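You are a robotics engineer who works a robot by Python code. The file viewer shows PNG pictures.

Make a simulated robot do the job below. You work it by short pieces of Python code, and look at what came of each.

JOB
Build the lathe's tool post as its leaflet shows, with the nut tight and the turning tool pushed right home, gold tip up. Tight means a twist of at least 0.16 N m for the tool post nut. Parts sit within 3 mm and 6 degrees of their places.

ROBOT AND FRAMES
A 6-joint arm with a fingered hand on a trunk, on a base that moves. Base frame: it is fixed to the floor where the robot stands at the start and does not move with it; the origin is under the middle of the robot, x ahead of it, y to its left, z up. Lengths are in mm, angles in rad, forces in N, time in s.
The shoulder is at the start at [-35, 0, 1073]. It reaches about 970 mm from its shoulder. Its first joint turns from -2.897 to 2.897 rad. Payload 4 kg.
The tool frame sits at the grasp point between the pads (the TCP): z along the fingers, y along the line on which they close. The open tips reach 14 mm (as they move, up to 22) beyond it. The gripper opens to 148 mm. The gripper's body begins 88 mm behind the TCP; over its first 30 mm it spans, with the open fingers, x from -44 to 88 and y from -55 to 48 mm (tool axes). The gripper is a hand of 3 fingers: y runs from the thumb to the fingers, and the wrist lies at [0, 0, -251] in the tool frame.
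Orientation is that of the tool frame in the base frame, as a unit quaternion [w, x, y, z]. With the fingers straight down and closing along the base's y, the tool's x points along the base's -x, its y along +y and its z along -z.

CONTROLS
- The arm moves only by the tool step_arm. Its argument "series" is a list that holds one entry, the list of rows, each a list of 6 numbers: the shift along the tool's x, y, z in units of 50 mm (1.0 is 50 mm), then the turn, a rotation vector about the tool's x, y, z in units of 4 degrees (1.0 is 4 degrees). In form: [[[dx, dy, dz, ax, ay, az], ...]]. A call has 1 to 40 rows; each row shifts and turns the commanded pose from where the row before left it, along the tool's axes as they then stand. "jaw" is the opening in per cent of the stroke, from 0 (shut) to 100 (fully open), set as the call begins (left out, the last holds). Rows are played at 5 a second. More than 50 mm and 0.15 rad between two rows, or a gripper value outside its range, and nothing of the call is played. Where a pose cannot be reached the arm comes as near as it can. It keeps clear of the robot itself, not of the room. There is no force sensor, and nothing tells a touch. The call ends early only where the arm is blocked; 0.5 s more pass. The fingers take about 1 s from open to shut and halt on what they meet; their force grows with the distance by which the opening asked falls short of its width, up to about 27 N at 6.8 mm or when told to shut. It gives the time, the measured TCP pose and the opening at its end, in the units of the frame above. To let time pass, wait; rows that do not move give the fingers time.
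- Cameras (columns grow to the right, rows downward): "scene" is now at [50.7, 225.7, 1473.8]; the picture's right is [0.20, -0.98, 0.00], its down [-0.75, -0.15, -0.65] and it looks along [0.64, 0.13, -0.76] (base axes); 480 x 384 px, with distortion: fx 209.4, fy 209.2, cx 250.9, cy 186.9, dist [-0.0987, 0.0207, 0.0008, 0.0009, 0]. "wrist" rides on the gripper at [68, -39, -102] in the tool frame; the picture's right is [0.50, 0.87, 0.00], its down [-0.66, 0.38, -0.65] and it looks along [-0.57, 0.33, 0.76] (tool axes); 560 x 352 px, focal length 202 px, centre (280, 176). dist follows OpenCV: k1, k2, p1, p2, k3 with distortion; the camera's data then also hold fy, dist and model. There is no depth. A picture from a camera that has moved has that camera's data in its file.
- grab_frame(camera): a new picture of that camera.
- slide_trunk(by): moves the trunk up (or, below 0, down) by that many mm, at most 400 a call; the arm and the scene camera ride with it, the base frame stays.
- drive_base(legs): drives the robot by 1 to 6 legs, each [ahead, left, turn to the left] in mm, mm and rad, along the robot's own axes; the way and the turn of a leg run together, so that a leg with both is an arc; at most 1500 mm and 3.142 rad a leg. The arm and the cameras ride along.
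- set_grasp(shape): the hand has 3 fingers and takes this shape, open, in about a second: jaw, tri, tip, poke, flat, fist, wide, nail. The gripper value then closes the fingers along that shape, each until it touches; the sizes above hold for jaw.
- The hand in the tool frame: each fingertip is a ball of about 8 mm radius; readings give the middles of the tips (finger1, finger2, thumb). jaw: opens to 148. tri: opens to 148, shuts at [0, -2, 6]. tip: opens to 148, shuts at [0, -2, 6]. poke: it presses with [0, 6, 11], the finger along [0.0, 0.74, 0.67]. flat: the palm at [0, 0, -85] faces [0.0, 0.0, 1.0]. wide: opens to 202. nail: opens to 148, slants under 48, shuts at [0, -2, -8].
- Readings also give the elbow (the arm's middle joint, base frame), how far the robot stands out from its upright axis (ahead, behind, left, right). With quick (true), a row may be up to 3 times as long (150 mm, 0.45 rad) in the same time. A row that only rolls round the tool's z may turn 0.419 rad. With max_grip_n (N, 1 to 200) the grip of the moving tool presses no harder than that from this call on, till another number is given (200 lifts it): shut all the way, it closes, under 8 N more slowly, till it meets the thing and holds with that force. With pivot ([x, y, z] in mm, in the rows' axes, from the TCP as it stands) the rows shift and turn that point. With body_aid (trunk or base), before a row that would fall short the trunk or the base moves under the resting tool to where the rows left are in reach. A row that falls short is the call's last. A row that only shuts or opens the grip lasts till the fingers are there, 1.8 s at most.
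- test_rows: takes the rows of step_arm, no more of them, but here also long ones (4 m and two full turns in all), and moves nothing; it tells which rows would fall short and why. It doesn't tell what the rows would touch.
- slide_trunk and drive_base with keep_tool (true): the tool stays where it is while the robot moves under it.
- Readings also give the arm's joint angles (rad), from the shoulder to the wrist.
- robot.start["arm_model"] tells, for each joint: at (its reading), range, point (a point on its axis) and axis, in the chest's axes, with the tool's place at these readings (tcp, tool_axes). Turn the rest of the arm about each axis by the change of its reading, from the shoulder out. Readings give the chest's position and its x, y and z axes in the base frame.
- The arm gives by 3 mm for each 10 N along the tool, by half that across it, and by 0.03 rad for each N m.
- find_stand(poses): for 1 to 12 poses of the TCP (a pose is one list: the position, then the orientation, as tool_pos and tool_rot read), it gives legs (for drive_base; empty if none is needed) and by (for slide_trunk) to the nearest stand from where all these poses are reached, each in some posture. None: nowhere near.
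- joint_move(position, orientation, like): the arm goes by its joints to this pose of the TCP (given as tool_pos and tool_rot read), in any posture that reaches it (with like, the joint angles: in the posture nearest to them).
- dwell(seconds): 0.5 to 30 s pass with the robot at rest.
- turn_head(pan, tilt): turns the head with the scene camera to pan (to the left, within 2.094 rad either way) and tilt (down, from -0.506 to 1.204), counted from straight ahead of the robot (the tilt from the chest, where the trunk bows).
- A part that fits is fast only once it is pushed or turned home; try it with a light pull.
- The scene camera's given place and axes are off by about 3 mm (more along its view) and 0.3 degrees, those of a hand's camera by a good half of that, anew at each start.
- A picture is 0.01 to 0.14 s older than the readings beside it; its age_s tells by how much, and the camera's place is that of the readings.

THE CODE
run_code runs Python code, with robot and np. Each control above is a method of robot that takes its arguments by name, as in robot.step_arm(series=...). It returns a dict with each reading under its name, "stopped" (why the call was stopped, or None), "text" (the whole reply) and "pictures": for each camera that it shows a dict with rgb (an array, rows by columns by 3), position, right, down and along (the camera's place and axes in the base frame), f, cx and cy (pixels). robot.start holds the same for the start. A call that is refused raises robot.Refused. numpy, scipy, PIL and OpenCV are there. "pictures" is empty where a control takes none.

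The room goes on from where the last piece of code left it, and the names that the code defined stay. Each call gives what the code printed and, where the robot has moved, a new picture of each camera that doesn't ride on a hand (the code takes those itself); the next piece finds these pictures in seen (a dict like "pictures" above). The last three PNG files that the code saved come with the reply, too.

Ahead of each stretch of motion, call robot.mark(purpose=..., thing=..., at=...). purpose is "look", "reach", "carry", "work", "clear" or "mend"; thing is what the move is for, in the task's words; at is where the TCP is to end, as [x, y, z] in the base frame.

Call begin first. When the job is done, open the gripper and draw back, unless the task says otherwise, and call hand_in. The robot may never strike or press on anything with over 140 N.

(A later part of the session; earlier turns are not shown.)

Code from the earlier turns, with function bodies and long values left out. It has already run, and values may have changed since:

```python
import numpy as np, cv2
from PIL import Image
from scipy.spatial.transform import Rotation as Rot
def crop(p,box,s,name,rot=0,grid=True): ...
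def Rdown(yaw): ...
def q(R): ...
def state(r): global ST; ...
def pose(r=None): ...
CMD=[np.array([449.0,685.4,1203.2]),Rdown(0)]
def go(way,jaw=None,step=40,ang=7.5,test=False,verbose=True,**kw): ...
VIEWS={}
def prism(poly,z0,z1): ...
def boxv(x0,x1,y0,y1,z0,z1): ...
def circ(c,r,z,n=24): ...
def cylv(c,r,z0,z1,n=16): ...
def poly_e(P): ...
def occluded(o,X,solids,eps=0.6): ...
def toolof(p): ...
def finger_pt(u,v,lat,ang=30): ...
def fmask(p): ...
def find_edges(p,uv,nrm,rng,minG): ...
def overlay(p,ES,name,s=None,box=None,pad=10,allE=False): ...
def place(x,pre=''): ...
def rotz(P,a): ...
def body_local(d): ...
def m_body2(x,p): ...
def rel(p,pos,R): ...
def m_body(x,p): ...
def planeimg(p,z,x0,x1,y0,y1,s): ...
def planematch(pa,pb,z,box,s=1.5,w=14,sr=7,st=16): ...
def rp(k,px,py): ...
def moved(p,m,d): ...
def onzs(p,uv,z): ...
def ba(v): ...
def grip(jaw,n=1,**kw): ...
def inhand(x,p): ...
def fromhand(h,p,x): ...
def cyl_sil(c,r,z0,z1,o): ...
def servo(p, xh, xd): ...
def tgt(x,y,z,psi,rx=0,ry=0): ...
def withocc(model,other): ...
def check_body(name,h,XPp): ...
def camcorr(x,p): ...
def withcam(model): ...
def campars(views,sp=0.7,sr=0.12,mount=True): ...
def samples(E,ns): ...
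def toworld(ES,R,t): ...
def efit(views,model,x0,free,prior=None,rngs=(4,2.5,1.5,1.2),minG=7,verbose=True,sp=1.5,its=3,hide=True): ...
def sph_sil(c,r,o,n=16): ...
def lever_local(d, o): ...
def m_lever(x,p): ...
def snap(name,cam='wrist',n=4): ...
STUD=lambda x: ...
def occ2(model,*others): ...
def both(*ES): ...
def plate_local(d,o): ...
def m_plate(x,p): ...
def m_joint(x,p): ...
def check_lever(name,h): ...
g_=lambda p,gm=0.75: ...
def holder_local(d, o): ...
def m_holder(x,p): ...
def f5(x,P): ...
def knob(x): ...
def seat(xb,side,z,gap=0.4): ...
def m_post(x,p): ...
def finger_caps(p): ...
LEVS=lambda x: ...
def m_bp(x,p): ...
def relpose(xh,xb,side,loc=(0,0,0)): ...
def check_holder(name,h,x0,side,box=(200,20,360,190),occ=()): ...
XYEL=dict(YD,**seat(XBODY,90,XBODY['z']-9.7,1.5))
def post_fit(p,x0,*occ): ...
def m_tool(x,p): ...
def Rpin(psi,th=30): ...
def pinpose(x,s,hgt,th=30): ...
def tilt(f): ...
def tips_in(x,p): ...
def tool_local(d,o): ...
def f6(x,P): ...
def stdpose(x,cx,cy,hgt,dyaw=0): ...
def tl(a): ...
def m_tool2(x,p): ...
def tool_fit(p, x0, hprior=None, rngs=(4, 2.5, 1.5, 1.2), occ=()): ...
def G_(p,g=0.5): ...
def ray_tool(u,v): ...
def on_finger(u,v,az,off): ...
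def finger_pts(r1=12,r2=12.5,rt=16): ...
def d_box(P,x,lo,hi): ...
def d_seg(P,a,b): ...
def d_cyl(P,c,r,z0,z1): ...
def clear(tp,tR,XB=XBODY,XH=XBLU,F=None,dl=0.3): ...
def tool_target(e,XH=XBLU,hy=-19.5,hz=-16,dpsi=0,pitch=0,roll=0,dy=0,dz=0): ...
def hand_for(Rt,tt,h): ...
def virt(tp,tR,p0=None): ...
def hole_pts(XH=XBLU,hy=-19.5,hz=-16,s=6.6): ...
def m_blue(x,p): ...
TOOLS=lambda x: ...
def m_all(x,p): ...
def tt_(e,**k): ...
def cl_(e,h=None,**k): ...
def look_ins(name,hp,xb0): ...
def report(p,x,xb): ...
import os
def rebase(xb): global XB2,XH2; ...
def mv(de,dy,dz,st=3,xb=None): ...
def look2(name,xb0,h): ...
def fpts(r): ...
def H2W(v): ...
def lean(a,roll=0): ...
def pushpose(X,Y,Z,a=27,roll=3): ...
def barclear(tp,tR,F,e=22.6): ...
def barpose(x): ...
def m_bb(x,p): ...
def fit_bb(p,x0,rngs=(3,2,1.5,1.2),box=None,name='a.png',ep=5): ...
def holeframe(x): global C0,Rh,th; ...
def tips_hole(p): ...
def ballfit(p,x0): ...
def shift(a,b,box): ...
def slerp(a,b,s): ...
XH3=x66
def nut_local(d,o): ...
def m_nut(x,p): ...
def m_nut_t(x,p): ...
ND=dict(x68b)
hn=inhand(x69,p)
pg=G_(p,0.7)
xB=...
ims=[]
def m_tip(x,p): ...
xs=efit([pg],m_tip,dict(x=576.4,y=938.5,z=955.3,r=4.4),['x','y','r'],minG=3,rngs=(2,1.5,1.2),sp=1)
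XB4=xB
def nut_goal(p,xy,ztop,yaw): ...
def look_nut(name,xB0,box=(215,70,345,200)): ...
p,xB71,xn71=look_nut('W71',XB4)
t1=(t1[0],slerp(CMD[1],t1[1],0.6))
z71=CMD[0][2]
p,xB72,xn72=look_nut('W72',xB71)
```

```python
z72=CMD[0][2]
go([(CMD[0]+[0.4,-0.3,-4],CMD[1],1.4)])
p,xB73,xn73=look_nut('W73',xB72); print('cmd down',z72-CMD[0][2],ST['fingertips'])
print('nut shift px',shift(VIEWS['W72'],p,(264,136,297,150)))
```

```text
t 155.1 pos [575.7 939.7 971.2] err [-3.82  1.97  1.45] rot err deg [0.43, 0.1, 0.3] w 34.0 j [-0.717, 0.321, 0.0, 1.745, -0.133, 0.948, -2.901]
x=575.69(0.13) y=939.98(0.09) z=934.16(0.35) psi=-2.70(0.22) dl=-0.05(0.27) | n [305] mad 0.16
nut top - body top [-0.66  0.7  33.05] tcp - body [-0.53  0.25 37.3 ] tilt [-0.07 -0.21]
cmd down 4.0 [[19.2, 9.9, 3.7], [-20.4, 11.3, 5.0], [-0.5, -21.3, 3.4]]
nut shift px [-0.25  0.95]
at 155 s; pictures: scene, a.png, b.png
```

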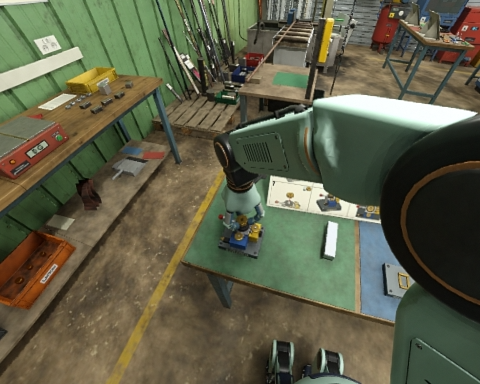

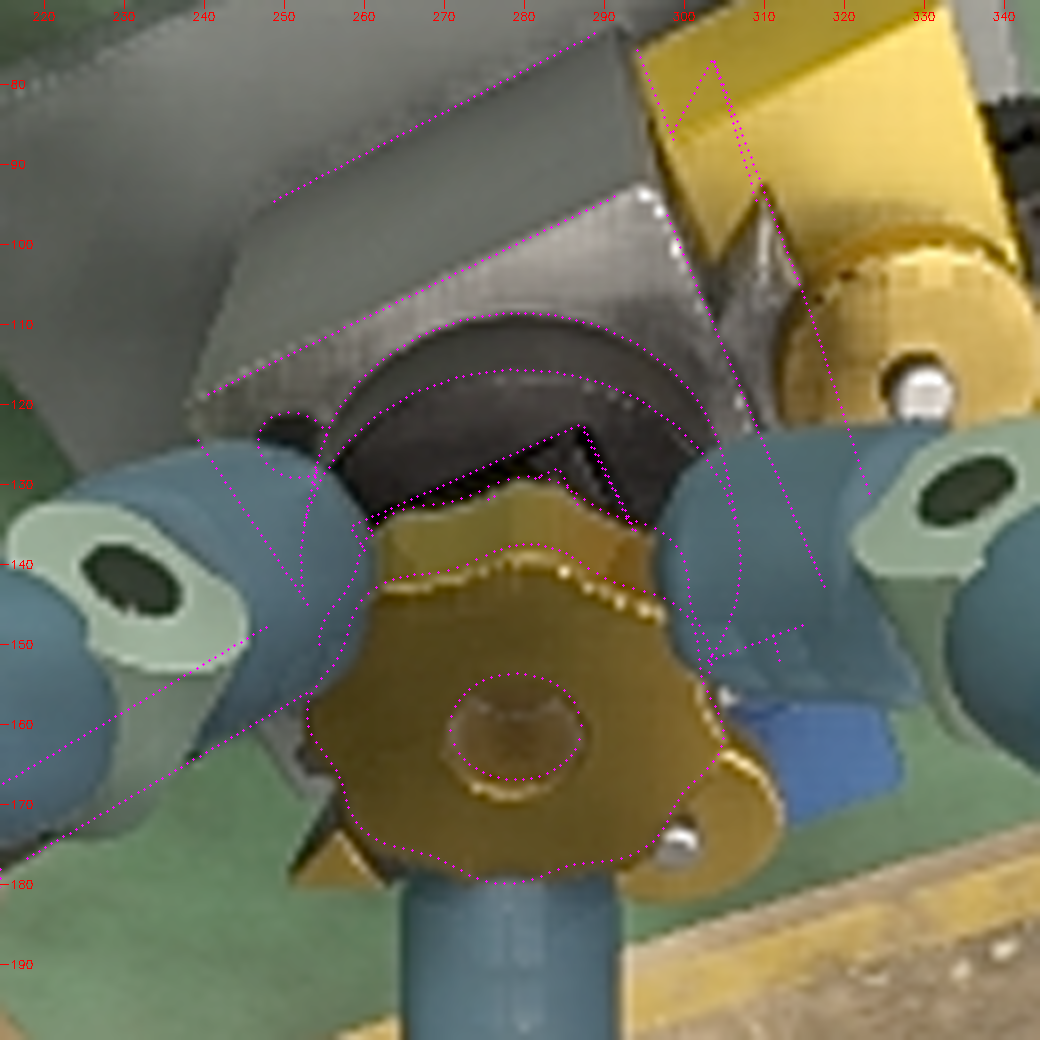

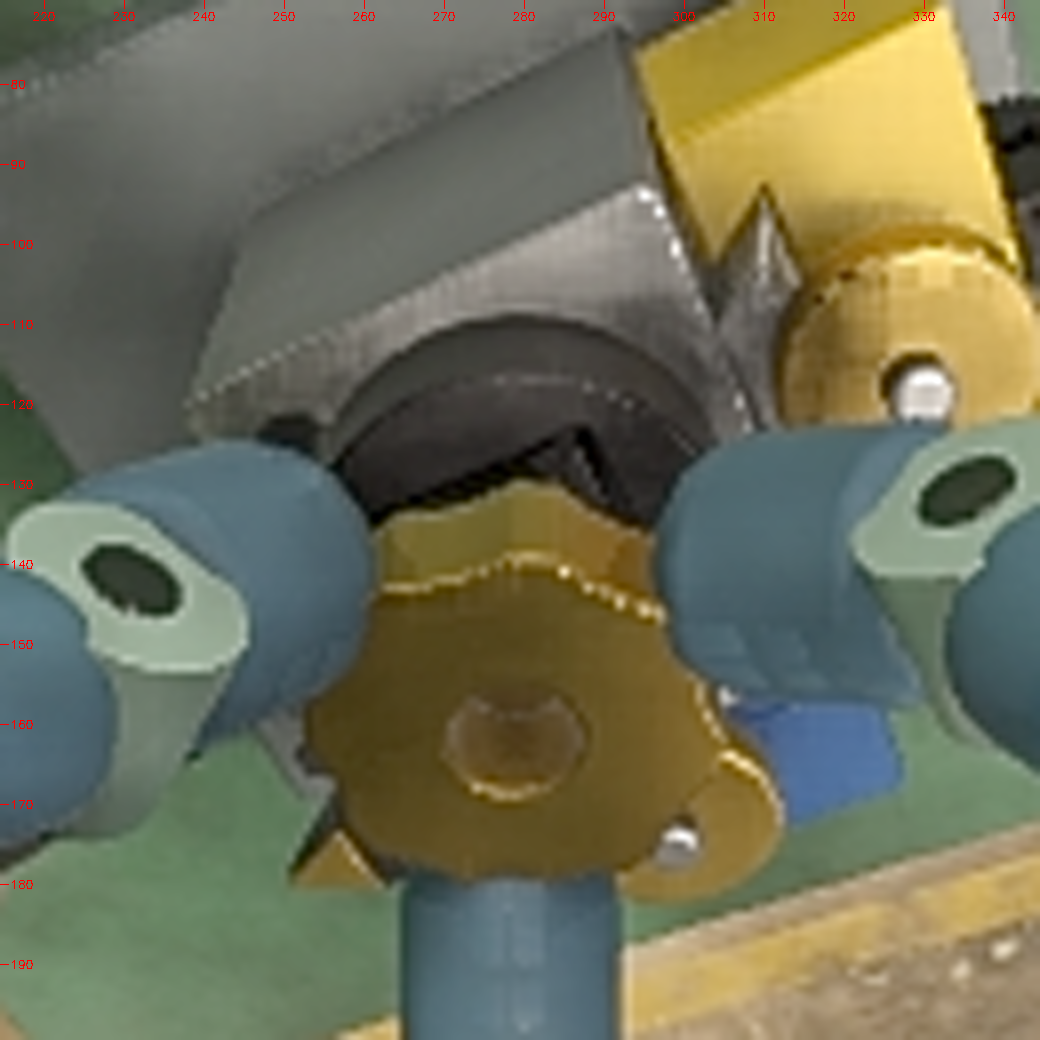

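```python
robot.mark(purpose='work',thing='tool post nut',at=[576,939,969])
def roll(deg,dz=0,per=18,jaw=None,nz=None,dxy=(0,0),**kw):
    # turn about the tool's z (positive = clockwise from above), sinking by dz in a few slower rows
    rows=[]; sg=np.sign(deg); R=CMD[1]; pos=CMD[0].copy()
    d=np.array([dxy[0],dxy[1],-dz],float); nz=nz if nz is not None else (0 if not d.any() else int(np.ceil(np.linalg.norm(d)/0.8)))
    rest=abs(deg)-8*nz; n=int(np.ceil(rest/per)); seq=[rest/n]*n
    for k in range(nz): seq.insert(int(round((k+.5)*(n+nz)/nz-.5)),None)
    for a in seq:
        t=R.inv().apply(d/nz) if a is None else np.zeros(3); a=8 if a is None else a
        rows.append([float(x) for x in list(t/50)+[0,0,sg*a/4]]); pos+=R.apply(t); R=R*Rot.from_euler('z',sg*a,degrees=True)
    a=dict(series=[rows],**kw)
    if jaw is not None: a['jaw']=jaw
    r=state(robot.step_arm(**a)); CMD[0],CMD[1]=pos,R; pm,Rm=pose()
    print(len(rows),'rows t',r['t'],r['stopped'],'pos',pm,'err',pm-pos,'rot err',np.degrees((Rm*R.inv()).as_rotvec()),'w',r['gripper_width'],'j7',r['joint angles'][-1],r["joints allow a turn about the tool's z of"],r['fingertips'])
print(ST["joints allow a turn about the tool's z of"])
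roll(325,dz=1.0,nz=2,dxy=(0.3,-0.3))
p,xB74,xn74=look_nut('W74',xB73)
print('nut shift px',shift(VIEWS['W72'],p,(264,136,297,150)))
```

```text
[5.76, 0.0]
20 rows t 159.4 None pos [576.6 940.  969.4] err [-3.22  2.57  0.65] rot err [ 0.22 -0.05 -0.05] w 34.2 j7 2.779 [0.175, -5.76] [[18.4, 10.2, 3.9], [-20.3, 8.9, 3.5], [0.0, -21.6, 5.3]]
x=576.74(0.12) y=939.57(0.08) z=933.61(0.27) psi=-2.94(0.26) dl=0.17(0.29) | n [294] mad 0.26
nut top - body top [-0.76 -0.51 31.38] tcp - body [-0.41 -0.78 35.62] tilt [-0.06  0.14]
Traceback (most recent call last):
  File "code122", line 18, in <module>
    print('nut shift px',shift(VIEWS['W72'],p,(264,136,297,150)))
                         ~~~~~^^^^^^^^^^^^^^^^^^^^^^^^^^^^^^^^^^
  File "code106", line 12, in shift
    M=np.array([[1,0,u0],[0,1,v0]],np.float32); _,M=cv2.findTransformECC(A[v0:v1,u0:u1],B,M,cv2.MOTION_TRANSLATION,(3,100,1e-6),None,1); return M[:,2]-[u0,v0]
                                                    ~~~~~~~~~~~~~~~~~~~~^^^^^^^^^^^^^^^^^^^^^^^^^^^^^^^^^^^^^^^^^^^^^^^^^^^^^^^^^^^^^^^
cv2.error: OpenCV(4.12.0) /io/opencv/modules/video/src/ecc.cpp:589: error: (-7:Iterations do not converge) The algorithm stopped before its convergence. The correlation is going to be minimized. Images may be uncorrelated or non-overlapped in function 'findTransformECC'
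at 159 s; pictures: scene, a.png, b.png
```

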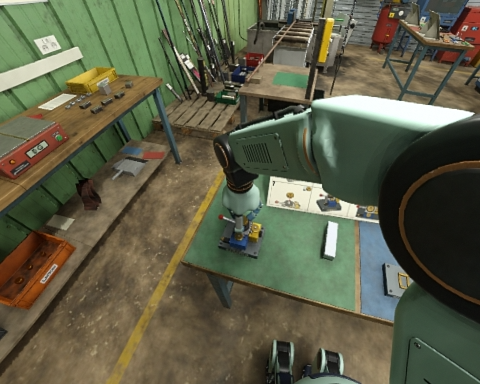

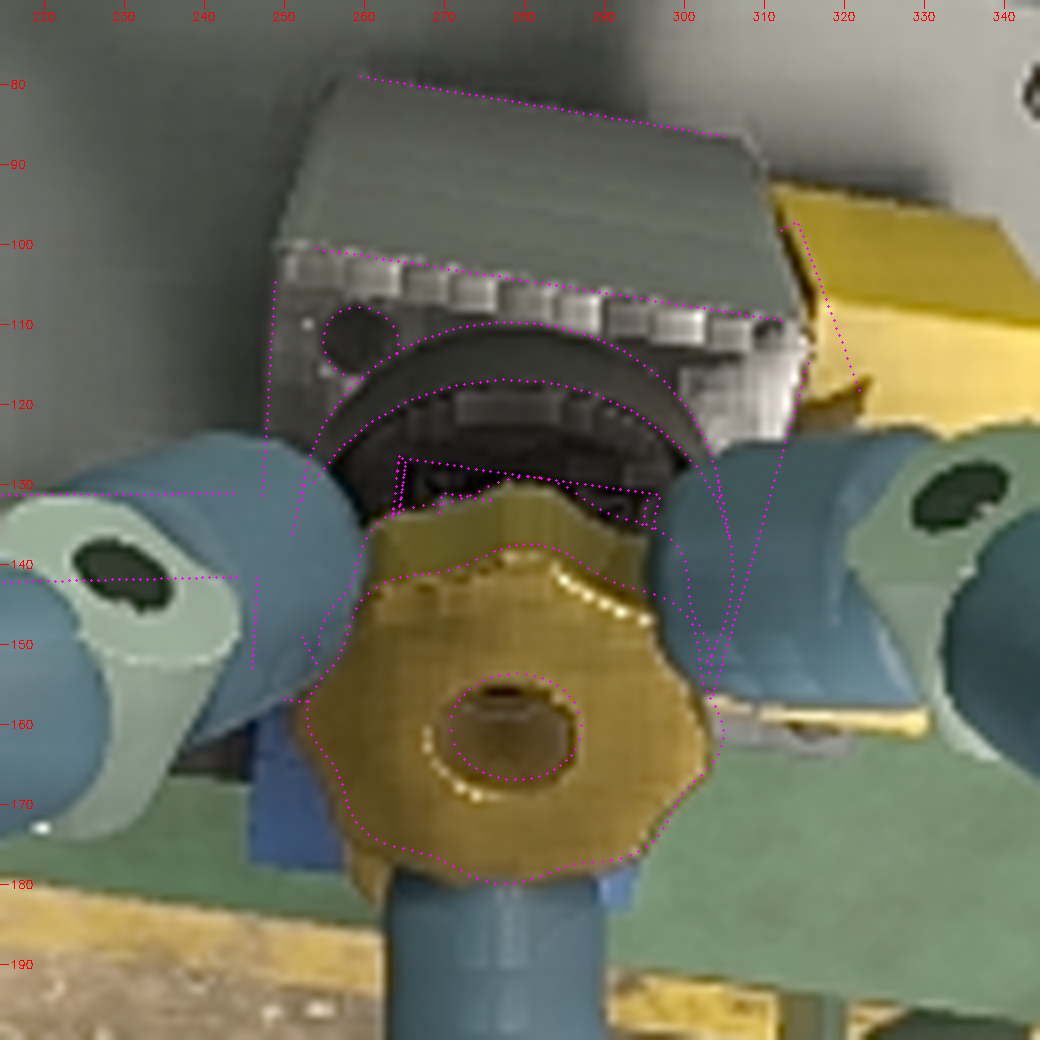

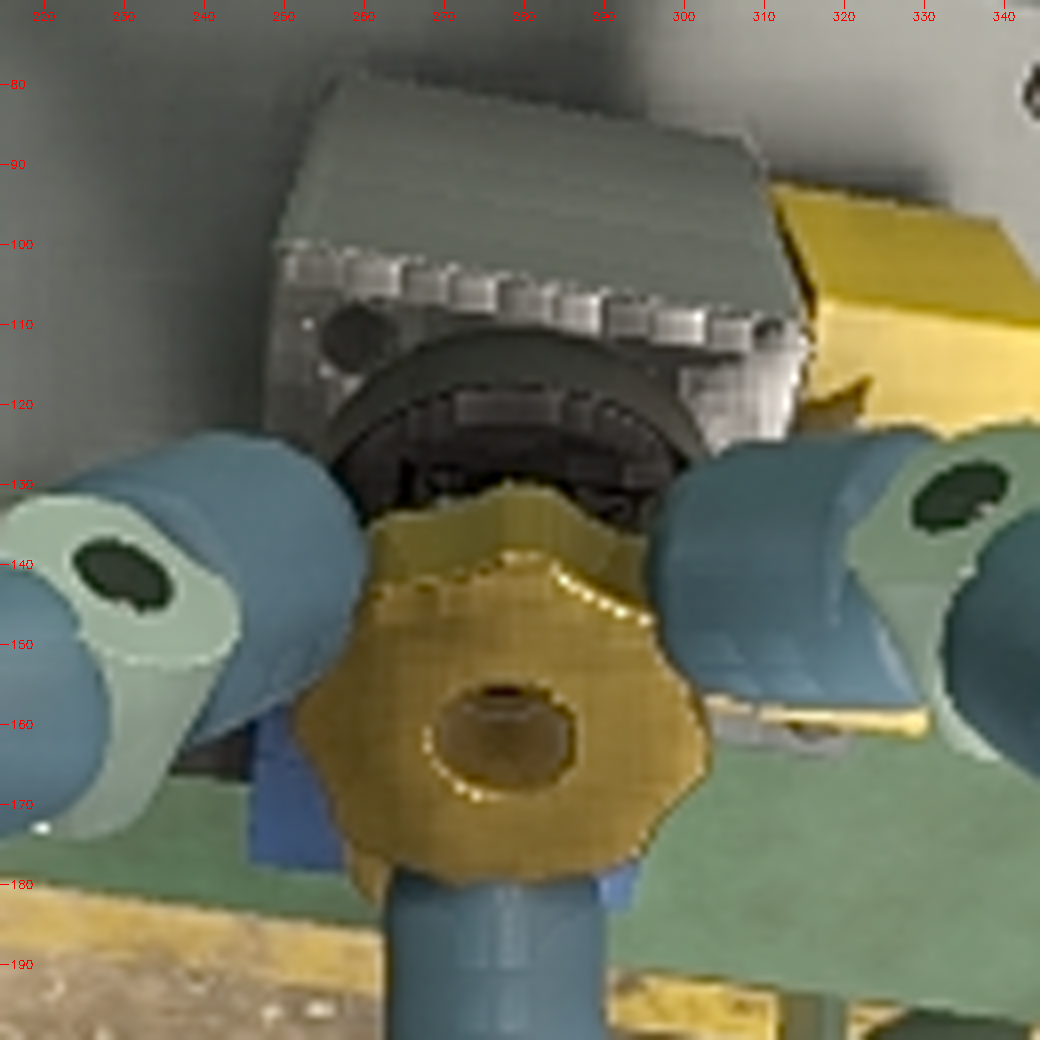

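```python
def nutfit(p,xB,z0,psi0=None):
    x0=fromhand(hn,p,ND); x0=dict(x0,x=xB['x'],y=xB['y'],z=xB['z']+z0,rx=0,ry=0,psi=x0['psi'] if psi0 is None else psi0)
    x=efit([G_(p,0.7)],m_nut,x0,['x','y','z','psi'],prior={'x':(xB['x'],0.1),'y':(xB['y'],0.1)},minG=3,rngs=(3,2,1.5,1.2),sp=1,verbose=False)
    tp,tR=toolof(p); yaw=np.degrees(np.arctan2(*tR.apply([-1,0,0])[1::-1]))
    print('nut top over body %.2f  off %.2f %.2f  psi %.1f (mod45 %.1f) rel. to hand %.1f  tcp over nut %.2f'%(x['z']-xB['z'],x['x']-xB['x'],x['y']-xB['y'],x['psi'],x['psi']%45,(x['psi']-yaw)%45,tp[2]-x['z'])); return x
for nm,xb_,z0 in (('W72',xB72,35),('W73',xB73,34),('W74',xB74,32.5)): nutfit(VIEWS[nm],xb_,z0)
def fp2(r):
    F=fpts(r)
    for k,(Q,rr) in F.items():
        Q=Q.copy(); rr=rr.copy(); w=np.linspace(1,0,14); Q[:14,2]+=1.7*w; rr[:14]+=0.2*w; F[k]=(Q,rr)
    return F
for r in (21.4,27,30):
    for dz in (35,33,32,31,30):
        print(r,dz,min(min(clear(np.array([xB74['x'],xB74['y'],xB74['z']+dz]),Rdown(y),xB74,XH3,F=fp2(r),dl=0)[k] for k in('rod','ball','ring','knob')) for y in range(0,360,4)),end=' | ')
    print()
```

```text
nut top over body 36.32  off 0.04 0.05  psi -33.8 (mod45 11.2) rel. to hand 25.0  tcp over nut 3.01
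nut top over body 35.65  off 0.05 0.10  psi -33.1 (mod45 11.9) rel. to hand 25.6  tcp over nut 1.65
nut top over body 34.06  off -0.01 0.17  psi 1.0 (mod45 1.0) rel. to hand 25.0  tcp over nut 1.56
21.4 35 6.7 | 21.4 33 4.8 | 21.4 32 3.8 | 21.4 31 2.8 | 21.4 30 1.9 | 
27 35 5.1 | 27 33 3.2 | 27 32 2.2 | 27 31 1.3 | 27 30 0.3 | 
30 35 4.3 | 30 33 2.4 | 30 32 1.4 | 30 31 0.4 | 30 30 -0.5 |
at 159 s; pictures: none, as the robot has not moved
```

```python
def back(deg,dz,dxy=(0,0)):
    R=CMD[1]; pos=CMD[0].copy(); d=np.array([dxy[0],dxy[1],-dz],float)
    rows=[[0,0,0,0,0,0],[float(x) for x in R.inv().apply(d)/50]+[0,0,-2.0]]; pos+=d
    n=int(np.ceil((deg-8)/23.5)); rows+=[[0,0,0,0,0,-(deg-8)/n/4]]*n
    r=state(robot.step_arm(series=[rows],jaw=29)); CMD[0],CMD[1]=pos,R*Rot.from_euler('z',-deg,degrees=True); pm,Rm=pose()
    print('t',r['t'],r['stopped'],'pos',pm,'err',pm-pos,'rot err',np.degrees((Rm*CMD[1].inv()).as_rotvec()),'w',r['gripper_width'],'j7',r['joint angles'][-1],r['fingertips'])
back(315,-2.0,(0.2,0.7))
p,xB75,_=look_nut('W75',xB74); xn75=nutfit(p,xB75,34)
overlay(G_(p,0.7),both(m_all(xB75,p),m_nut(xn75,p)),'a.png',box=(215,70,345,200),s=8)
```

```text
t 163.7 None pos [574.7 939.6 968.9] err [-5.32  1.47 -1.85] rot err [-0.1  -0.1   0.16] w 43.0 j7 -2.719 [[26.0, 14.2, 6.0], [-25.1, 13.7, 6.5], [0.0, -29.1, 5.6]]
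x=574.88(0.08) y=939.71(0.08) z=934.26(0.19) psi=-2.89(0.24) dl=0.03(0.27) | n [400] mad 0.17
nut top - body top [ 0.26  1.12 31.77] tcp - body [ 0.33  0.7  36.02] tilt [0.1  0.38]
nut top over body 34.30  off 0.09 0.15  psi -45.4 (mod45 44.6) rel. to hand 23.3  tcp over nut 1.72
at 164 s; pictures: scene, b.png, a.png
```

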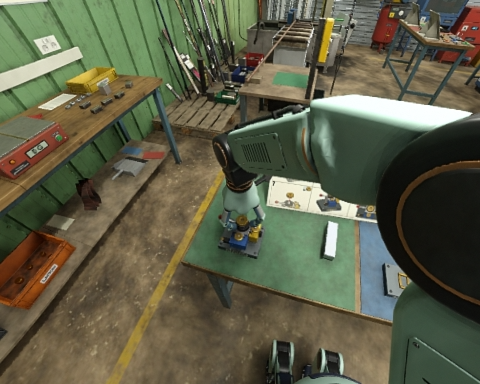

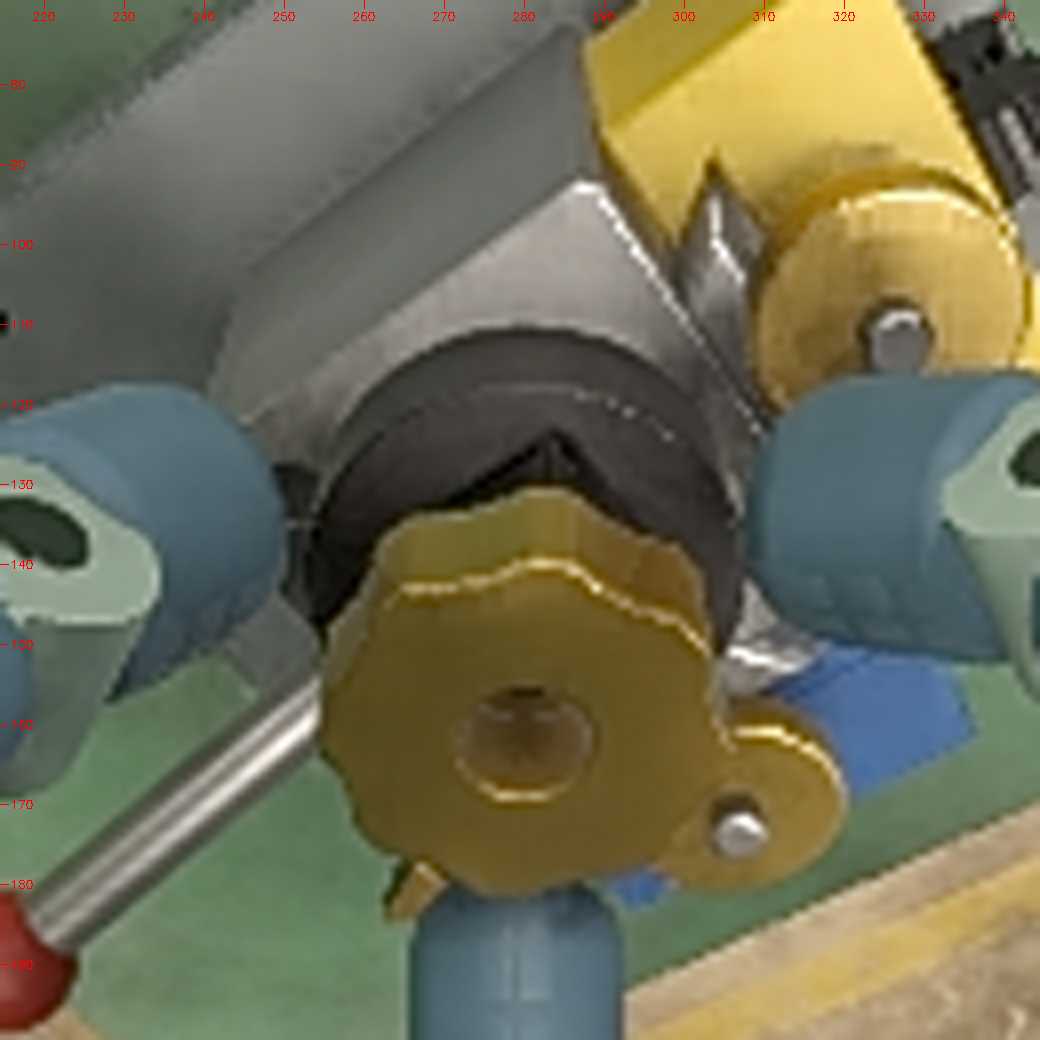

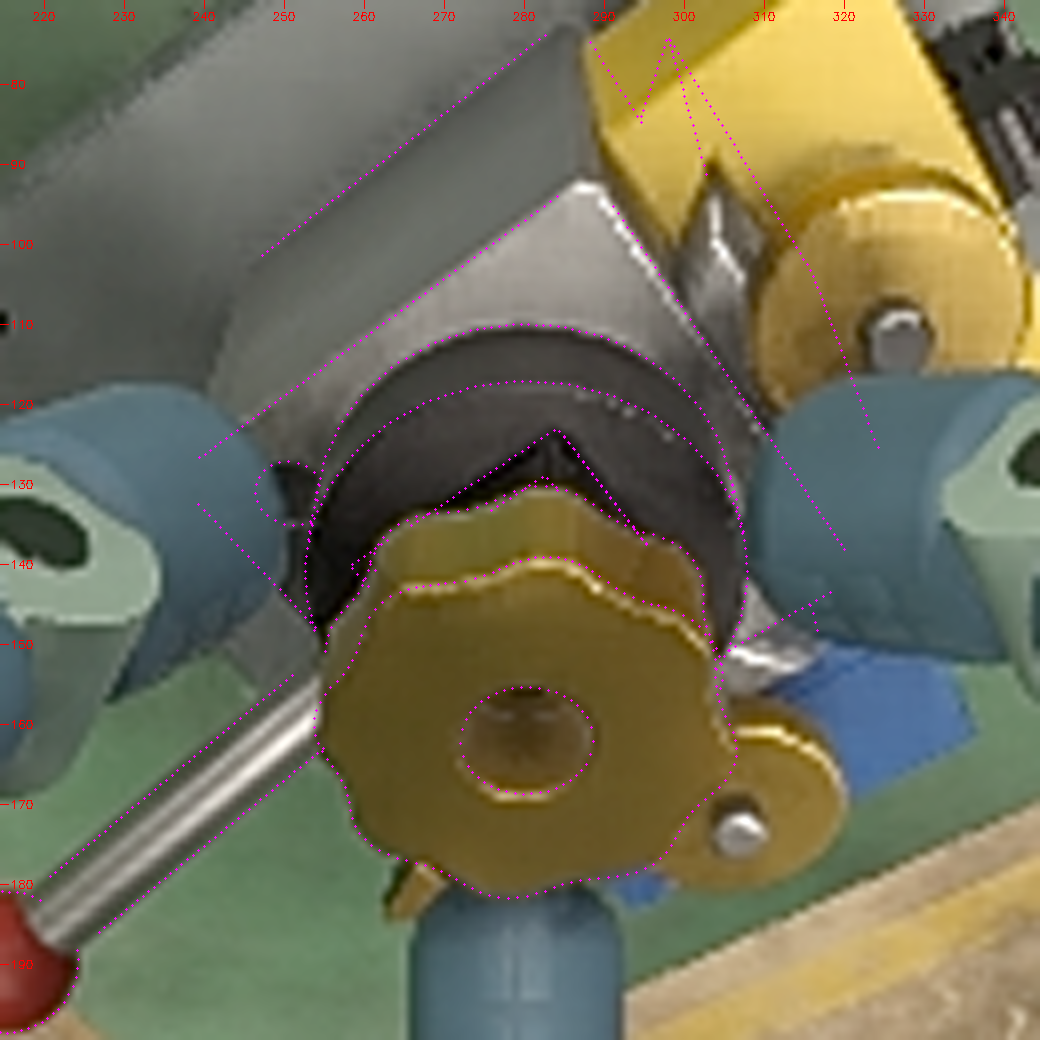

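```python
def stroke(deg,dz,F=8,per=21,dxy=(0,0)):
    R=CMD[1]; pos=CMD[0].copy(); d=np.array([dxy[0],dxy[1],-dz],float)
    n=int(np.ceil((deg-8)/per)); a=(deg-8)/n; k=n//2
    rows=[[0,0,0,0,0,0]]+[[0,0,0,0,0,a/4]]*k
    Rm=R*Rot.from_euler('z',a*k,degrees=True); rows+=[[float(x) for x in Rm.inv().apply(d)/50]+[0,0,2.0]]+[[0,0,0,0,0,a/4]]*(n-k)
    r=state(robot.step_arm(series=[rows],jaw=16,max_grip_n=F)); CMD[0],CMD[1]=pos+d,R*Rot.from_euler('z',deg,degrees=True); pm,Rm=pose()
    print('t',r['t'],r['stopped'],'pos',pm,'err',pm-CMD[0],'rot err',np.degrees((Rm*CMD[1].inv()).as_rotvec()),'w',r['gripper_width'],'j7',r['joint angles'][-1],r['fingertips'])
def after(name,xB0,z0):
    p,xB,_=look_nut(name,xB0); xn=nutfit(p,xB,z0)
    overlay(G_(p,0.7),both(m_all(xB,p),m_nut(xn,p)),'a.png',box=(215,70,345,200),s=8); os.remove('b.png'); return p,xB,xn
stroke(315,1.3)
p,xB76,xn76=after('W76',xB75,32.7)
```

```text
t 168.2 None pos [574.9 940.2 968.4] err [-5.12  2.07 -1.05] rot err [ 0.22 -0.05 -0.16] w 30.9 j7 2.782 [[19.4, 11.2, 5.2], [-20.8, 10.6, 5.3], [0.6, -23.0, 4.9]]
x=576.18(0.16) y=940.75(0.08) z=934.26(0.37) psi=-2.83(0.26) dl=-0.05(0.30) | n [289] mad 0.30
nut top - body top [-0.42  0.15 30.08] tcp - body [-0.06 -0.13 34.33] tilt [-0.01 -0.03]
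nut top over body 32.56  off -0.00 0.14  psi 6.5 (mod45 6.5) rel. to hand 30.7  tcp over nut 1.77
at 168 s; pictures: scene, a.png
```

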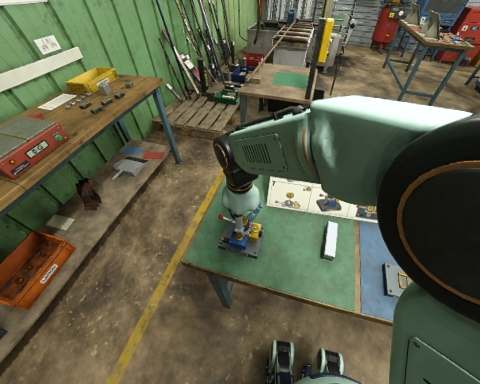

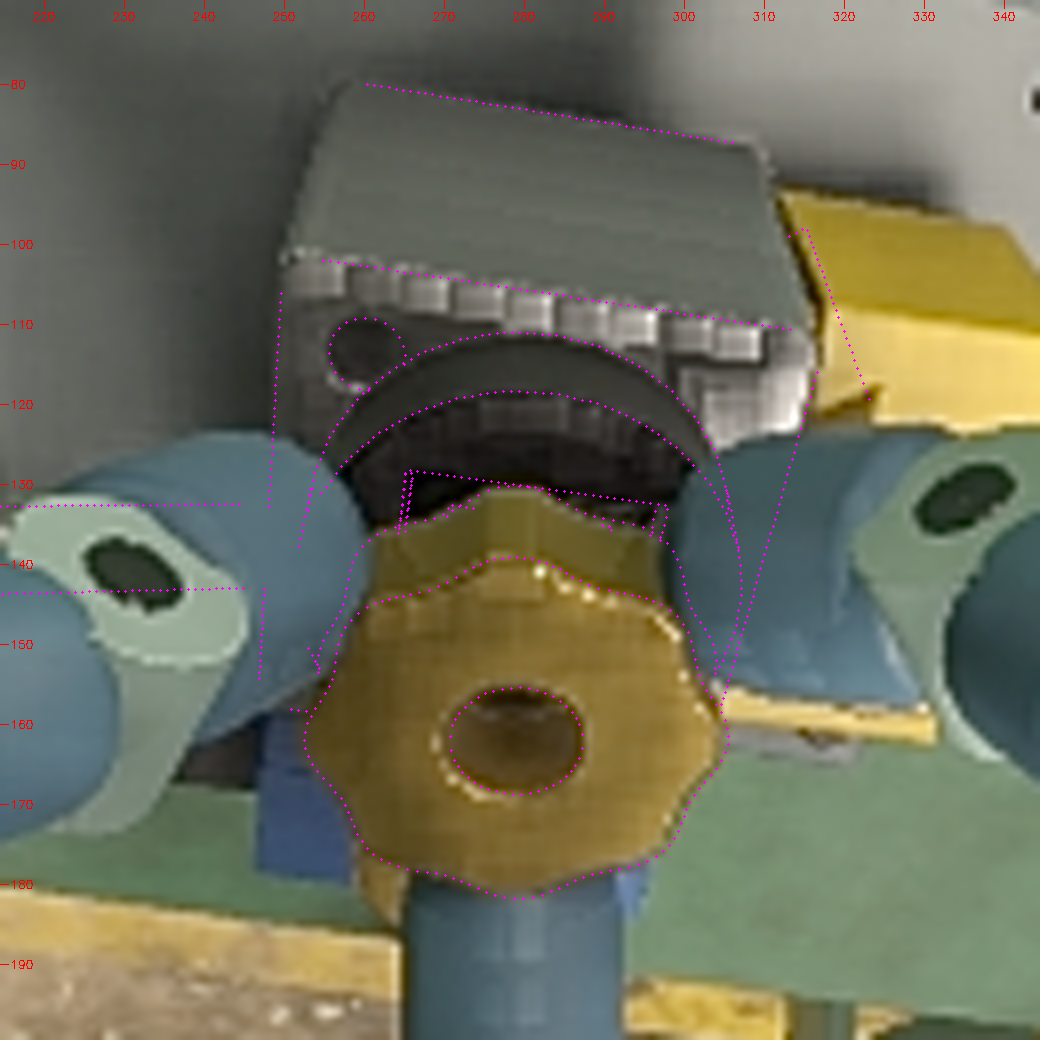

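```python
back(315,-0.3)
stroke(315,1.4)
p,xB77,xn77=after('W77',xB76,30.9)
```

```text
t 172.4 None pos [576.2 939.8 968.6] err [-3.82  1.67 -1.15] rot err [ 0.06 -0.07 -0.1 ] w 44.1 j7 -2.716 [[24.8, 15.4, 4.8], [-25.7, 14.1, 5.2], [0.3, -29.5, 4.4]]
t 176.9 None pos [576.3 939.7 966.1] err [-3.72  1.57 -2.25] rot err [ 0.44 -0.09 -0.63] w 29.8 j7 2.786 [[17.2, 11.0, 4.5], [-20.6, 11.1, 5.3], [0.3, -22.5, 6.1]]
x=576.50(0.19) y=939.75(0.09) z=934.59(0.45) psi=-3.06(0.27) dl=0.24(0.32) | n [260] mad 0.29
nut top - body top [-0.05  0.48 27.77] tcp - body [ 0.29  0.18 32.02] tilt [-0.19 -0.29]
nut top over body 30.74  off -0.01 0.22  psi 4.2 (mod45 4.2) rel. to hand 28.7  tcp over nut 1.28
at 177 s; pictures: scene, a.png
```

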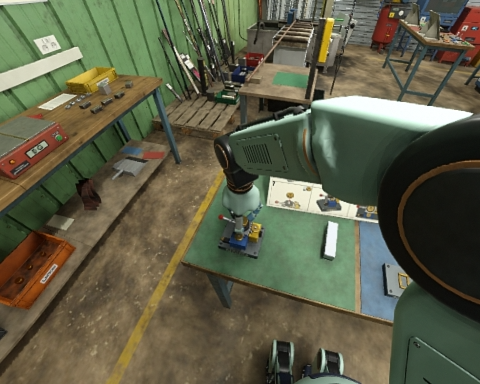

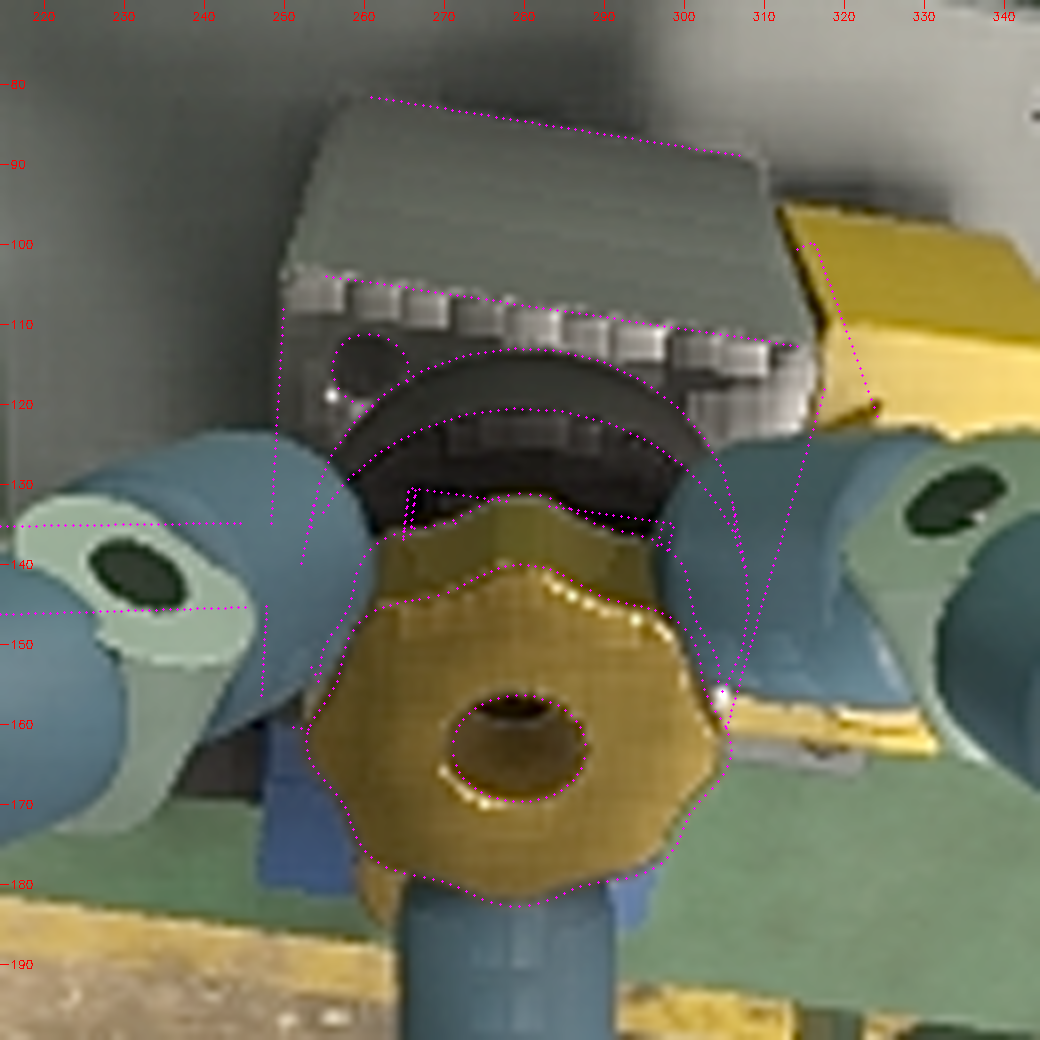

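```python
back(315,-1.4,(-0.1,-0.1))
stroke(315,1.3)
p,xB78,xn78=after('W78',xB77,29)
```

```text
t 181.2 None pos [575.8 939.  968.5] err [-4.12  0.97 -1.25] rot err [-0.22  0.12 -0.1 ] w 43.6 j7 -2.714 [[24.7, 15.9, 6.4], [-26.2, 15.5, 6.1], [0.6, -29.2, 6.1]]
t 185.7 None pos [575.9 939.4 966.2] err [-4.02  1.37 -2.25] rot err [ 0.22 -0.05 -0.63] w 31.5 j7 2.787 [[17.9, 12.3, 4.9], [-20.6, 11.1, 5.8], [0.3, -21.8, 5.0]]
x=574.65(0.16) y=938.39(0.09) z=934.66(0.37) psi=-3.37(0.28) dl=0.33(0.31) | n [262] mad 0.21
nut top - body top [-0.39  0.14 28.41] tcp - body [-0.02 -0.14 32.66] tilt [ 0.17 -0.01]
nut top over body 29.71  off -0.01 0.14  psi 8.1 (mod45 8.1) rel. to hand 32.7  tcp over nut 2.95
at 186 s; pictures: scene, a.png
```

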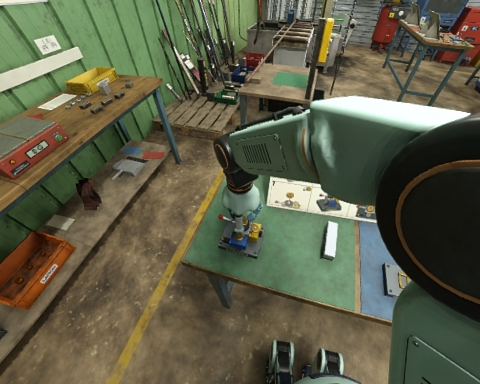

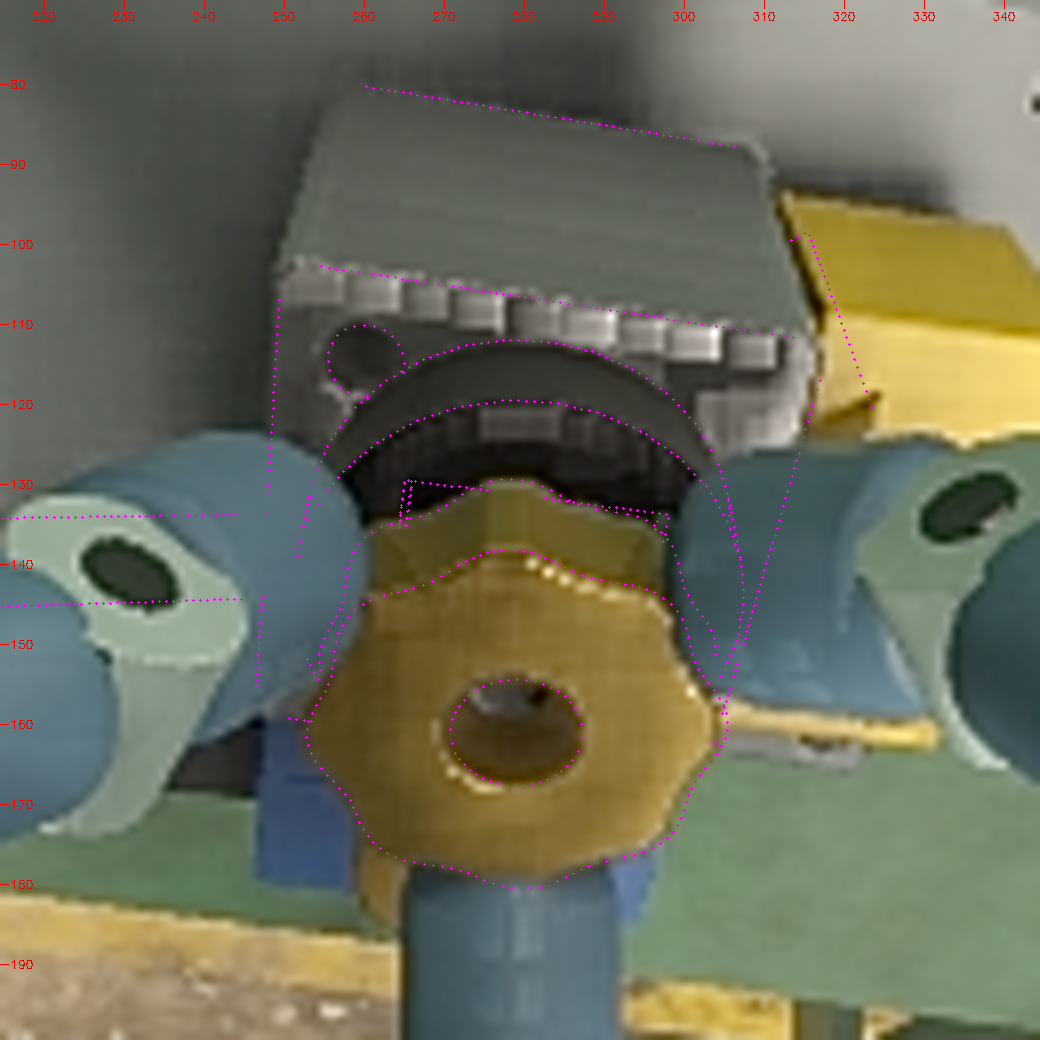

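```python
back(315,0.0)
p,xB79,xn79=after('W79',xB78,29.5)
stroke(110,0.4,per=17)
p,xB80,xn80=after('W80',xB79,29)
```

```text
t 190.0 None pos [576.7 939.7 966.3] err [-3.22  1.67 -2.15] rot err [-0.06  0.15  0.06] w 41.8 j7 -2.721 [[24.8, 15.0, 5.7], [-26.0, 14.6, 5.5], [-0.3, -28.8, 6.2]]
x=576.04(0.07) y=937.61(0.08) z=934.87(0.19) psi=-2.92(0.24) dl=0.01(0.27) | n [394] mad 0.09
nut top - body top [ 0.41  1.19 28.81] tcp - body [ 0.47  0.76 33.06] tilt [0.08 0.19]
nut top over body 30.21  off 0.07 0.17  psi -38.2 (mod45 6.8) rel. to hand 30.6  tcp over nut 2.85
t 192.4 None pos [575.4 938.9 967.3] err [-4.52  0.87 -0.75] rot err [ 0.11 -0.28 -0.35] w 30.4 j7 -0.787 [[20.6, 11.2, 4.7], [-18.9, 11.0, 6.2], [0.0, -20.5, 5.0]]
x=575.23(0.15) y=938.44(0.10) z=934.29(0.35) psi=-2.94(0.33) dl=-0.33(0.38) | n [256] mad 0.24
nut top - body top [ 1.39  0.5  27.1 ] tcp - body [ 0.94  0.61 31.35] tilt [-0.09  0.24]
nut top over body 28.40  off -0.16 0.24  psi 210.9 (mod45 30.9) rel. to hand 30.3  tcp over nut 2.96
at 192 s; pictures: scene, a.png
```

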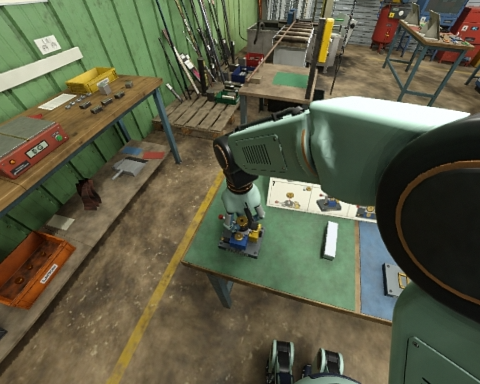

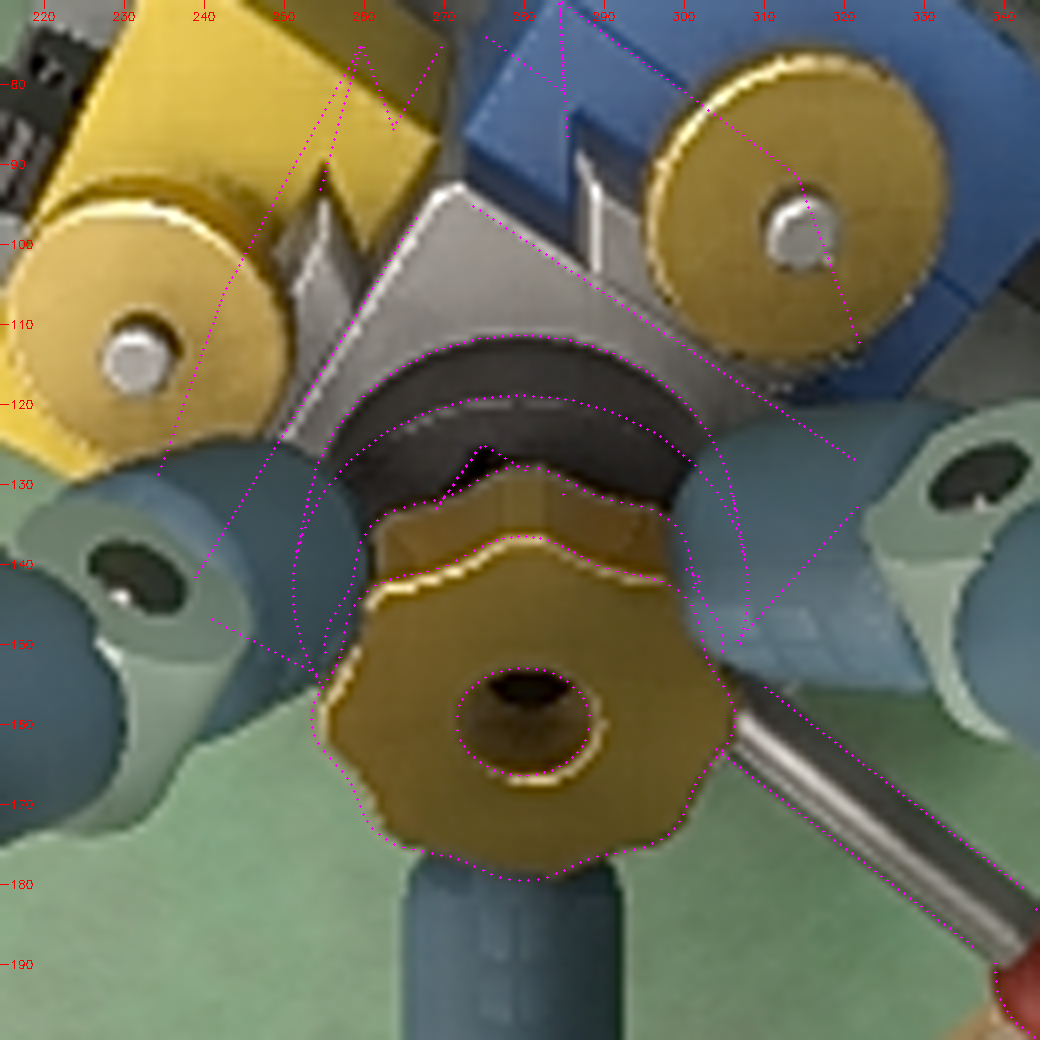

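```python
roll(100,dz=0.4,per=16,dxy=(-0.3,-0.1))
p,xB81,xn81=after('W81',xB80,28.5)
```

```text
7 rows t 194.3 None pos [576.4 940.1 966.3] err [-3.22  2.17 -1.35] rot err [-0.18  0.07 -0.28] w 31.4 j7 0.951 [1.92, -3.84] [[17.9, 12.3, 5.8], [-18.3, 8.7, 5.7], [-0.3, -23.1, 6.3]]
x=575.53(0.10) y=938.29(0.06) z=933.77(0.26) psi=-1.68(0.31) dl=-1.75(0.27) | n [278] mad 0.31
nut top - body top [ 1.32 -0.15 29.56] tcp - body [ 1.52  0.28 33.8 ] tilt [0.26 0.24]
nut top over body 28.34  off -0.07 0.04  psi 110.9 (mod45 20.9) rel. to hand 30.1  tcp over nut 5.47
at 194 s; pictures: scene, a.png
```

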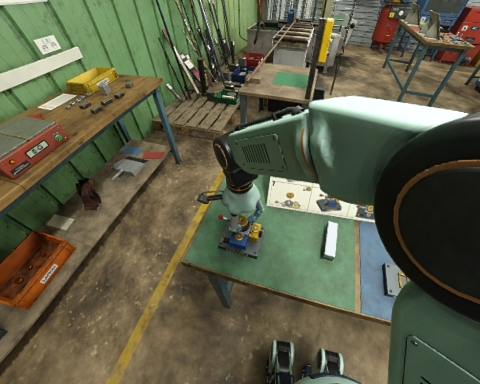

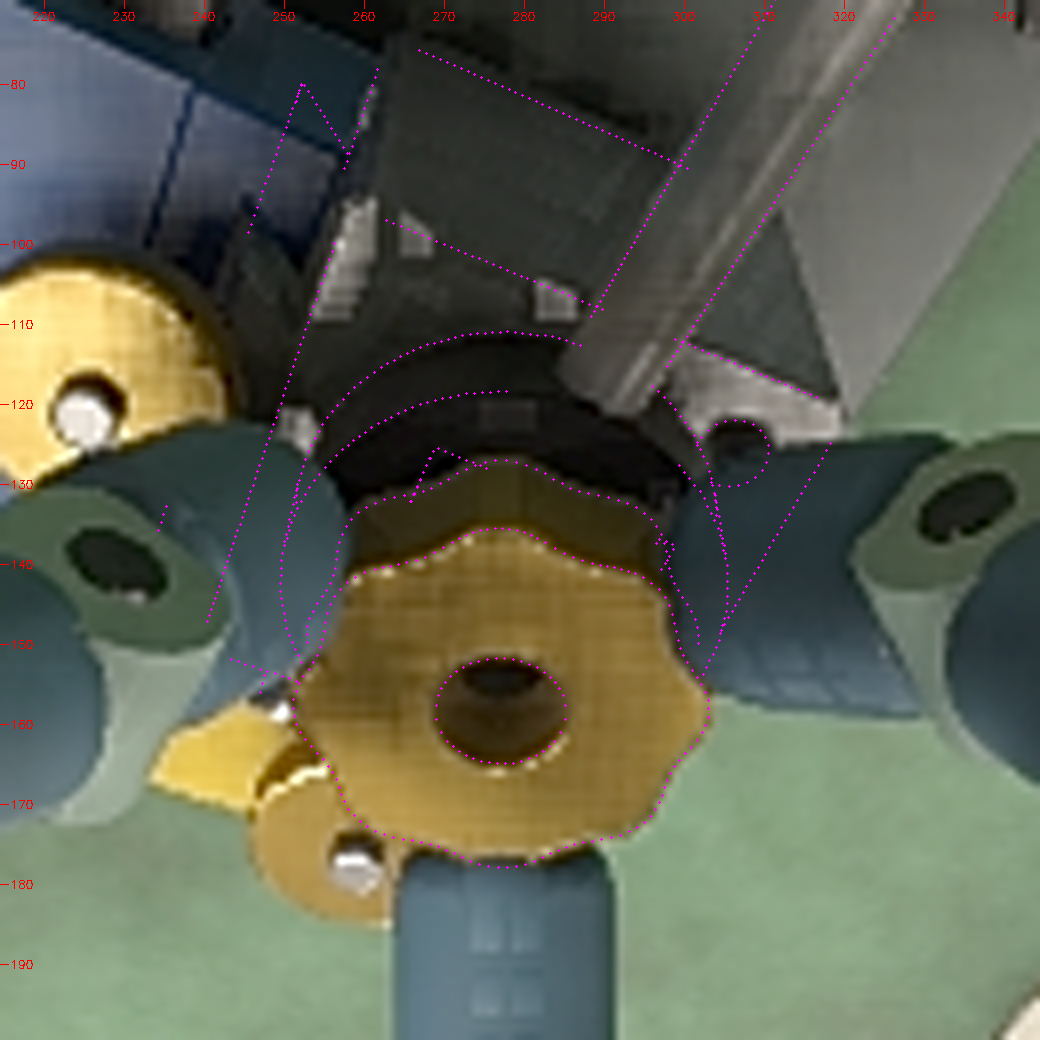

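```python
roll(105,dz=0.5,per=16,dxy=(-0.6,0),nz=1)
p,xB82,xn82=after('W82',xB80,28)
```

```text
8 rows t 196.2 None pos [575.2 940.7 965.5] err [-3.82  2.77 -1.65] rot err [-0.12  0.03 -0.05] w 29.8 j7 2.78 [0.175, -5.76] [[18.9, 9.0, 5.2], [-19.8, 11.3, 6.3], [-0.4, -21.7, 7.0]]
x=576.75(0.13) y=939.84(0.09) z=934.40(0.30) psi=-3.31(0.25) dl=0.49(0.28) | n [248] mad 0.21
nut top - body top [-0.78  0.34 27.94] tcp - body [-0.4   0.09 32.19] tilt [0.17 0.35]
nut top over body 29.05  off -0.01 0.10  psi 18.0 (mod45 18.0) rel. to hand 41.9  tcp over nut 3.13
at 196 s; pictures: scene, a.png
```

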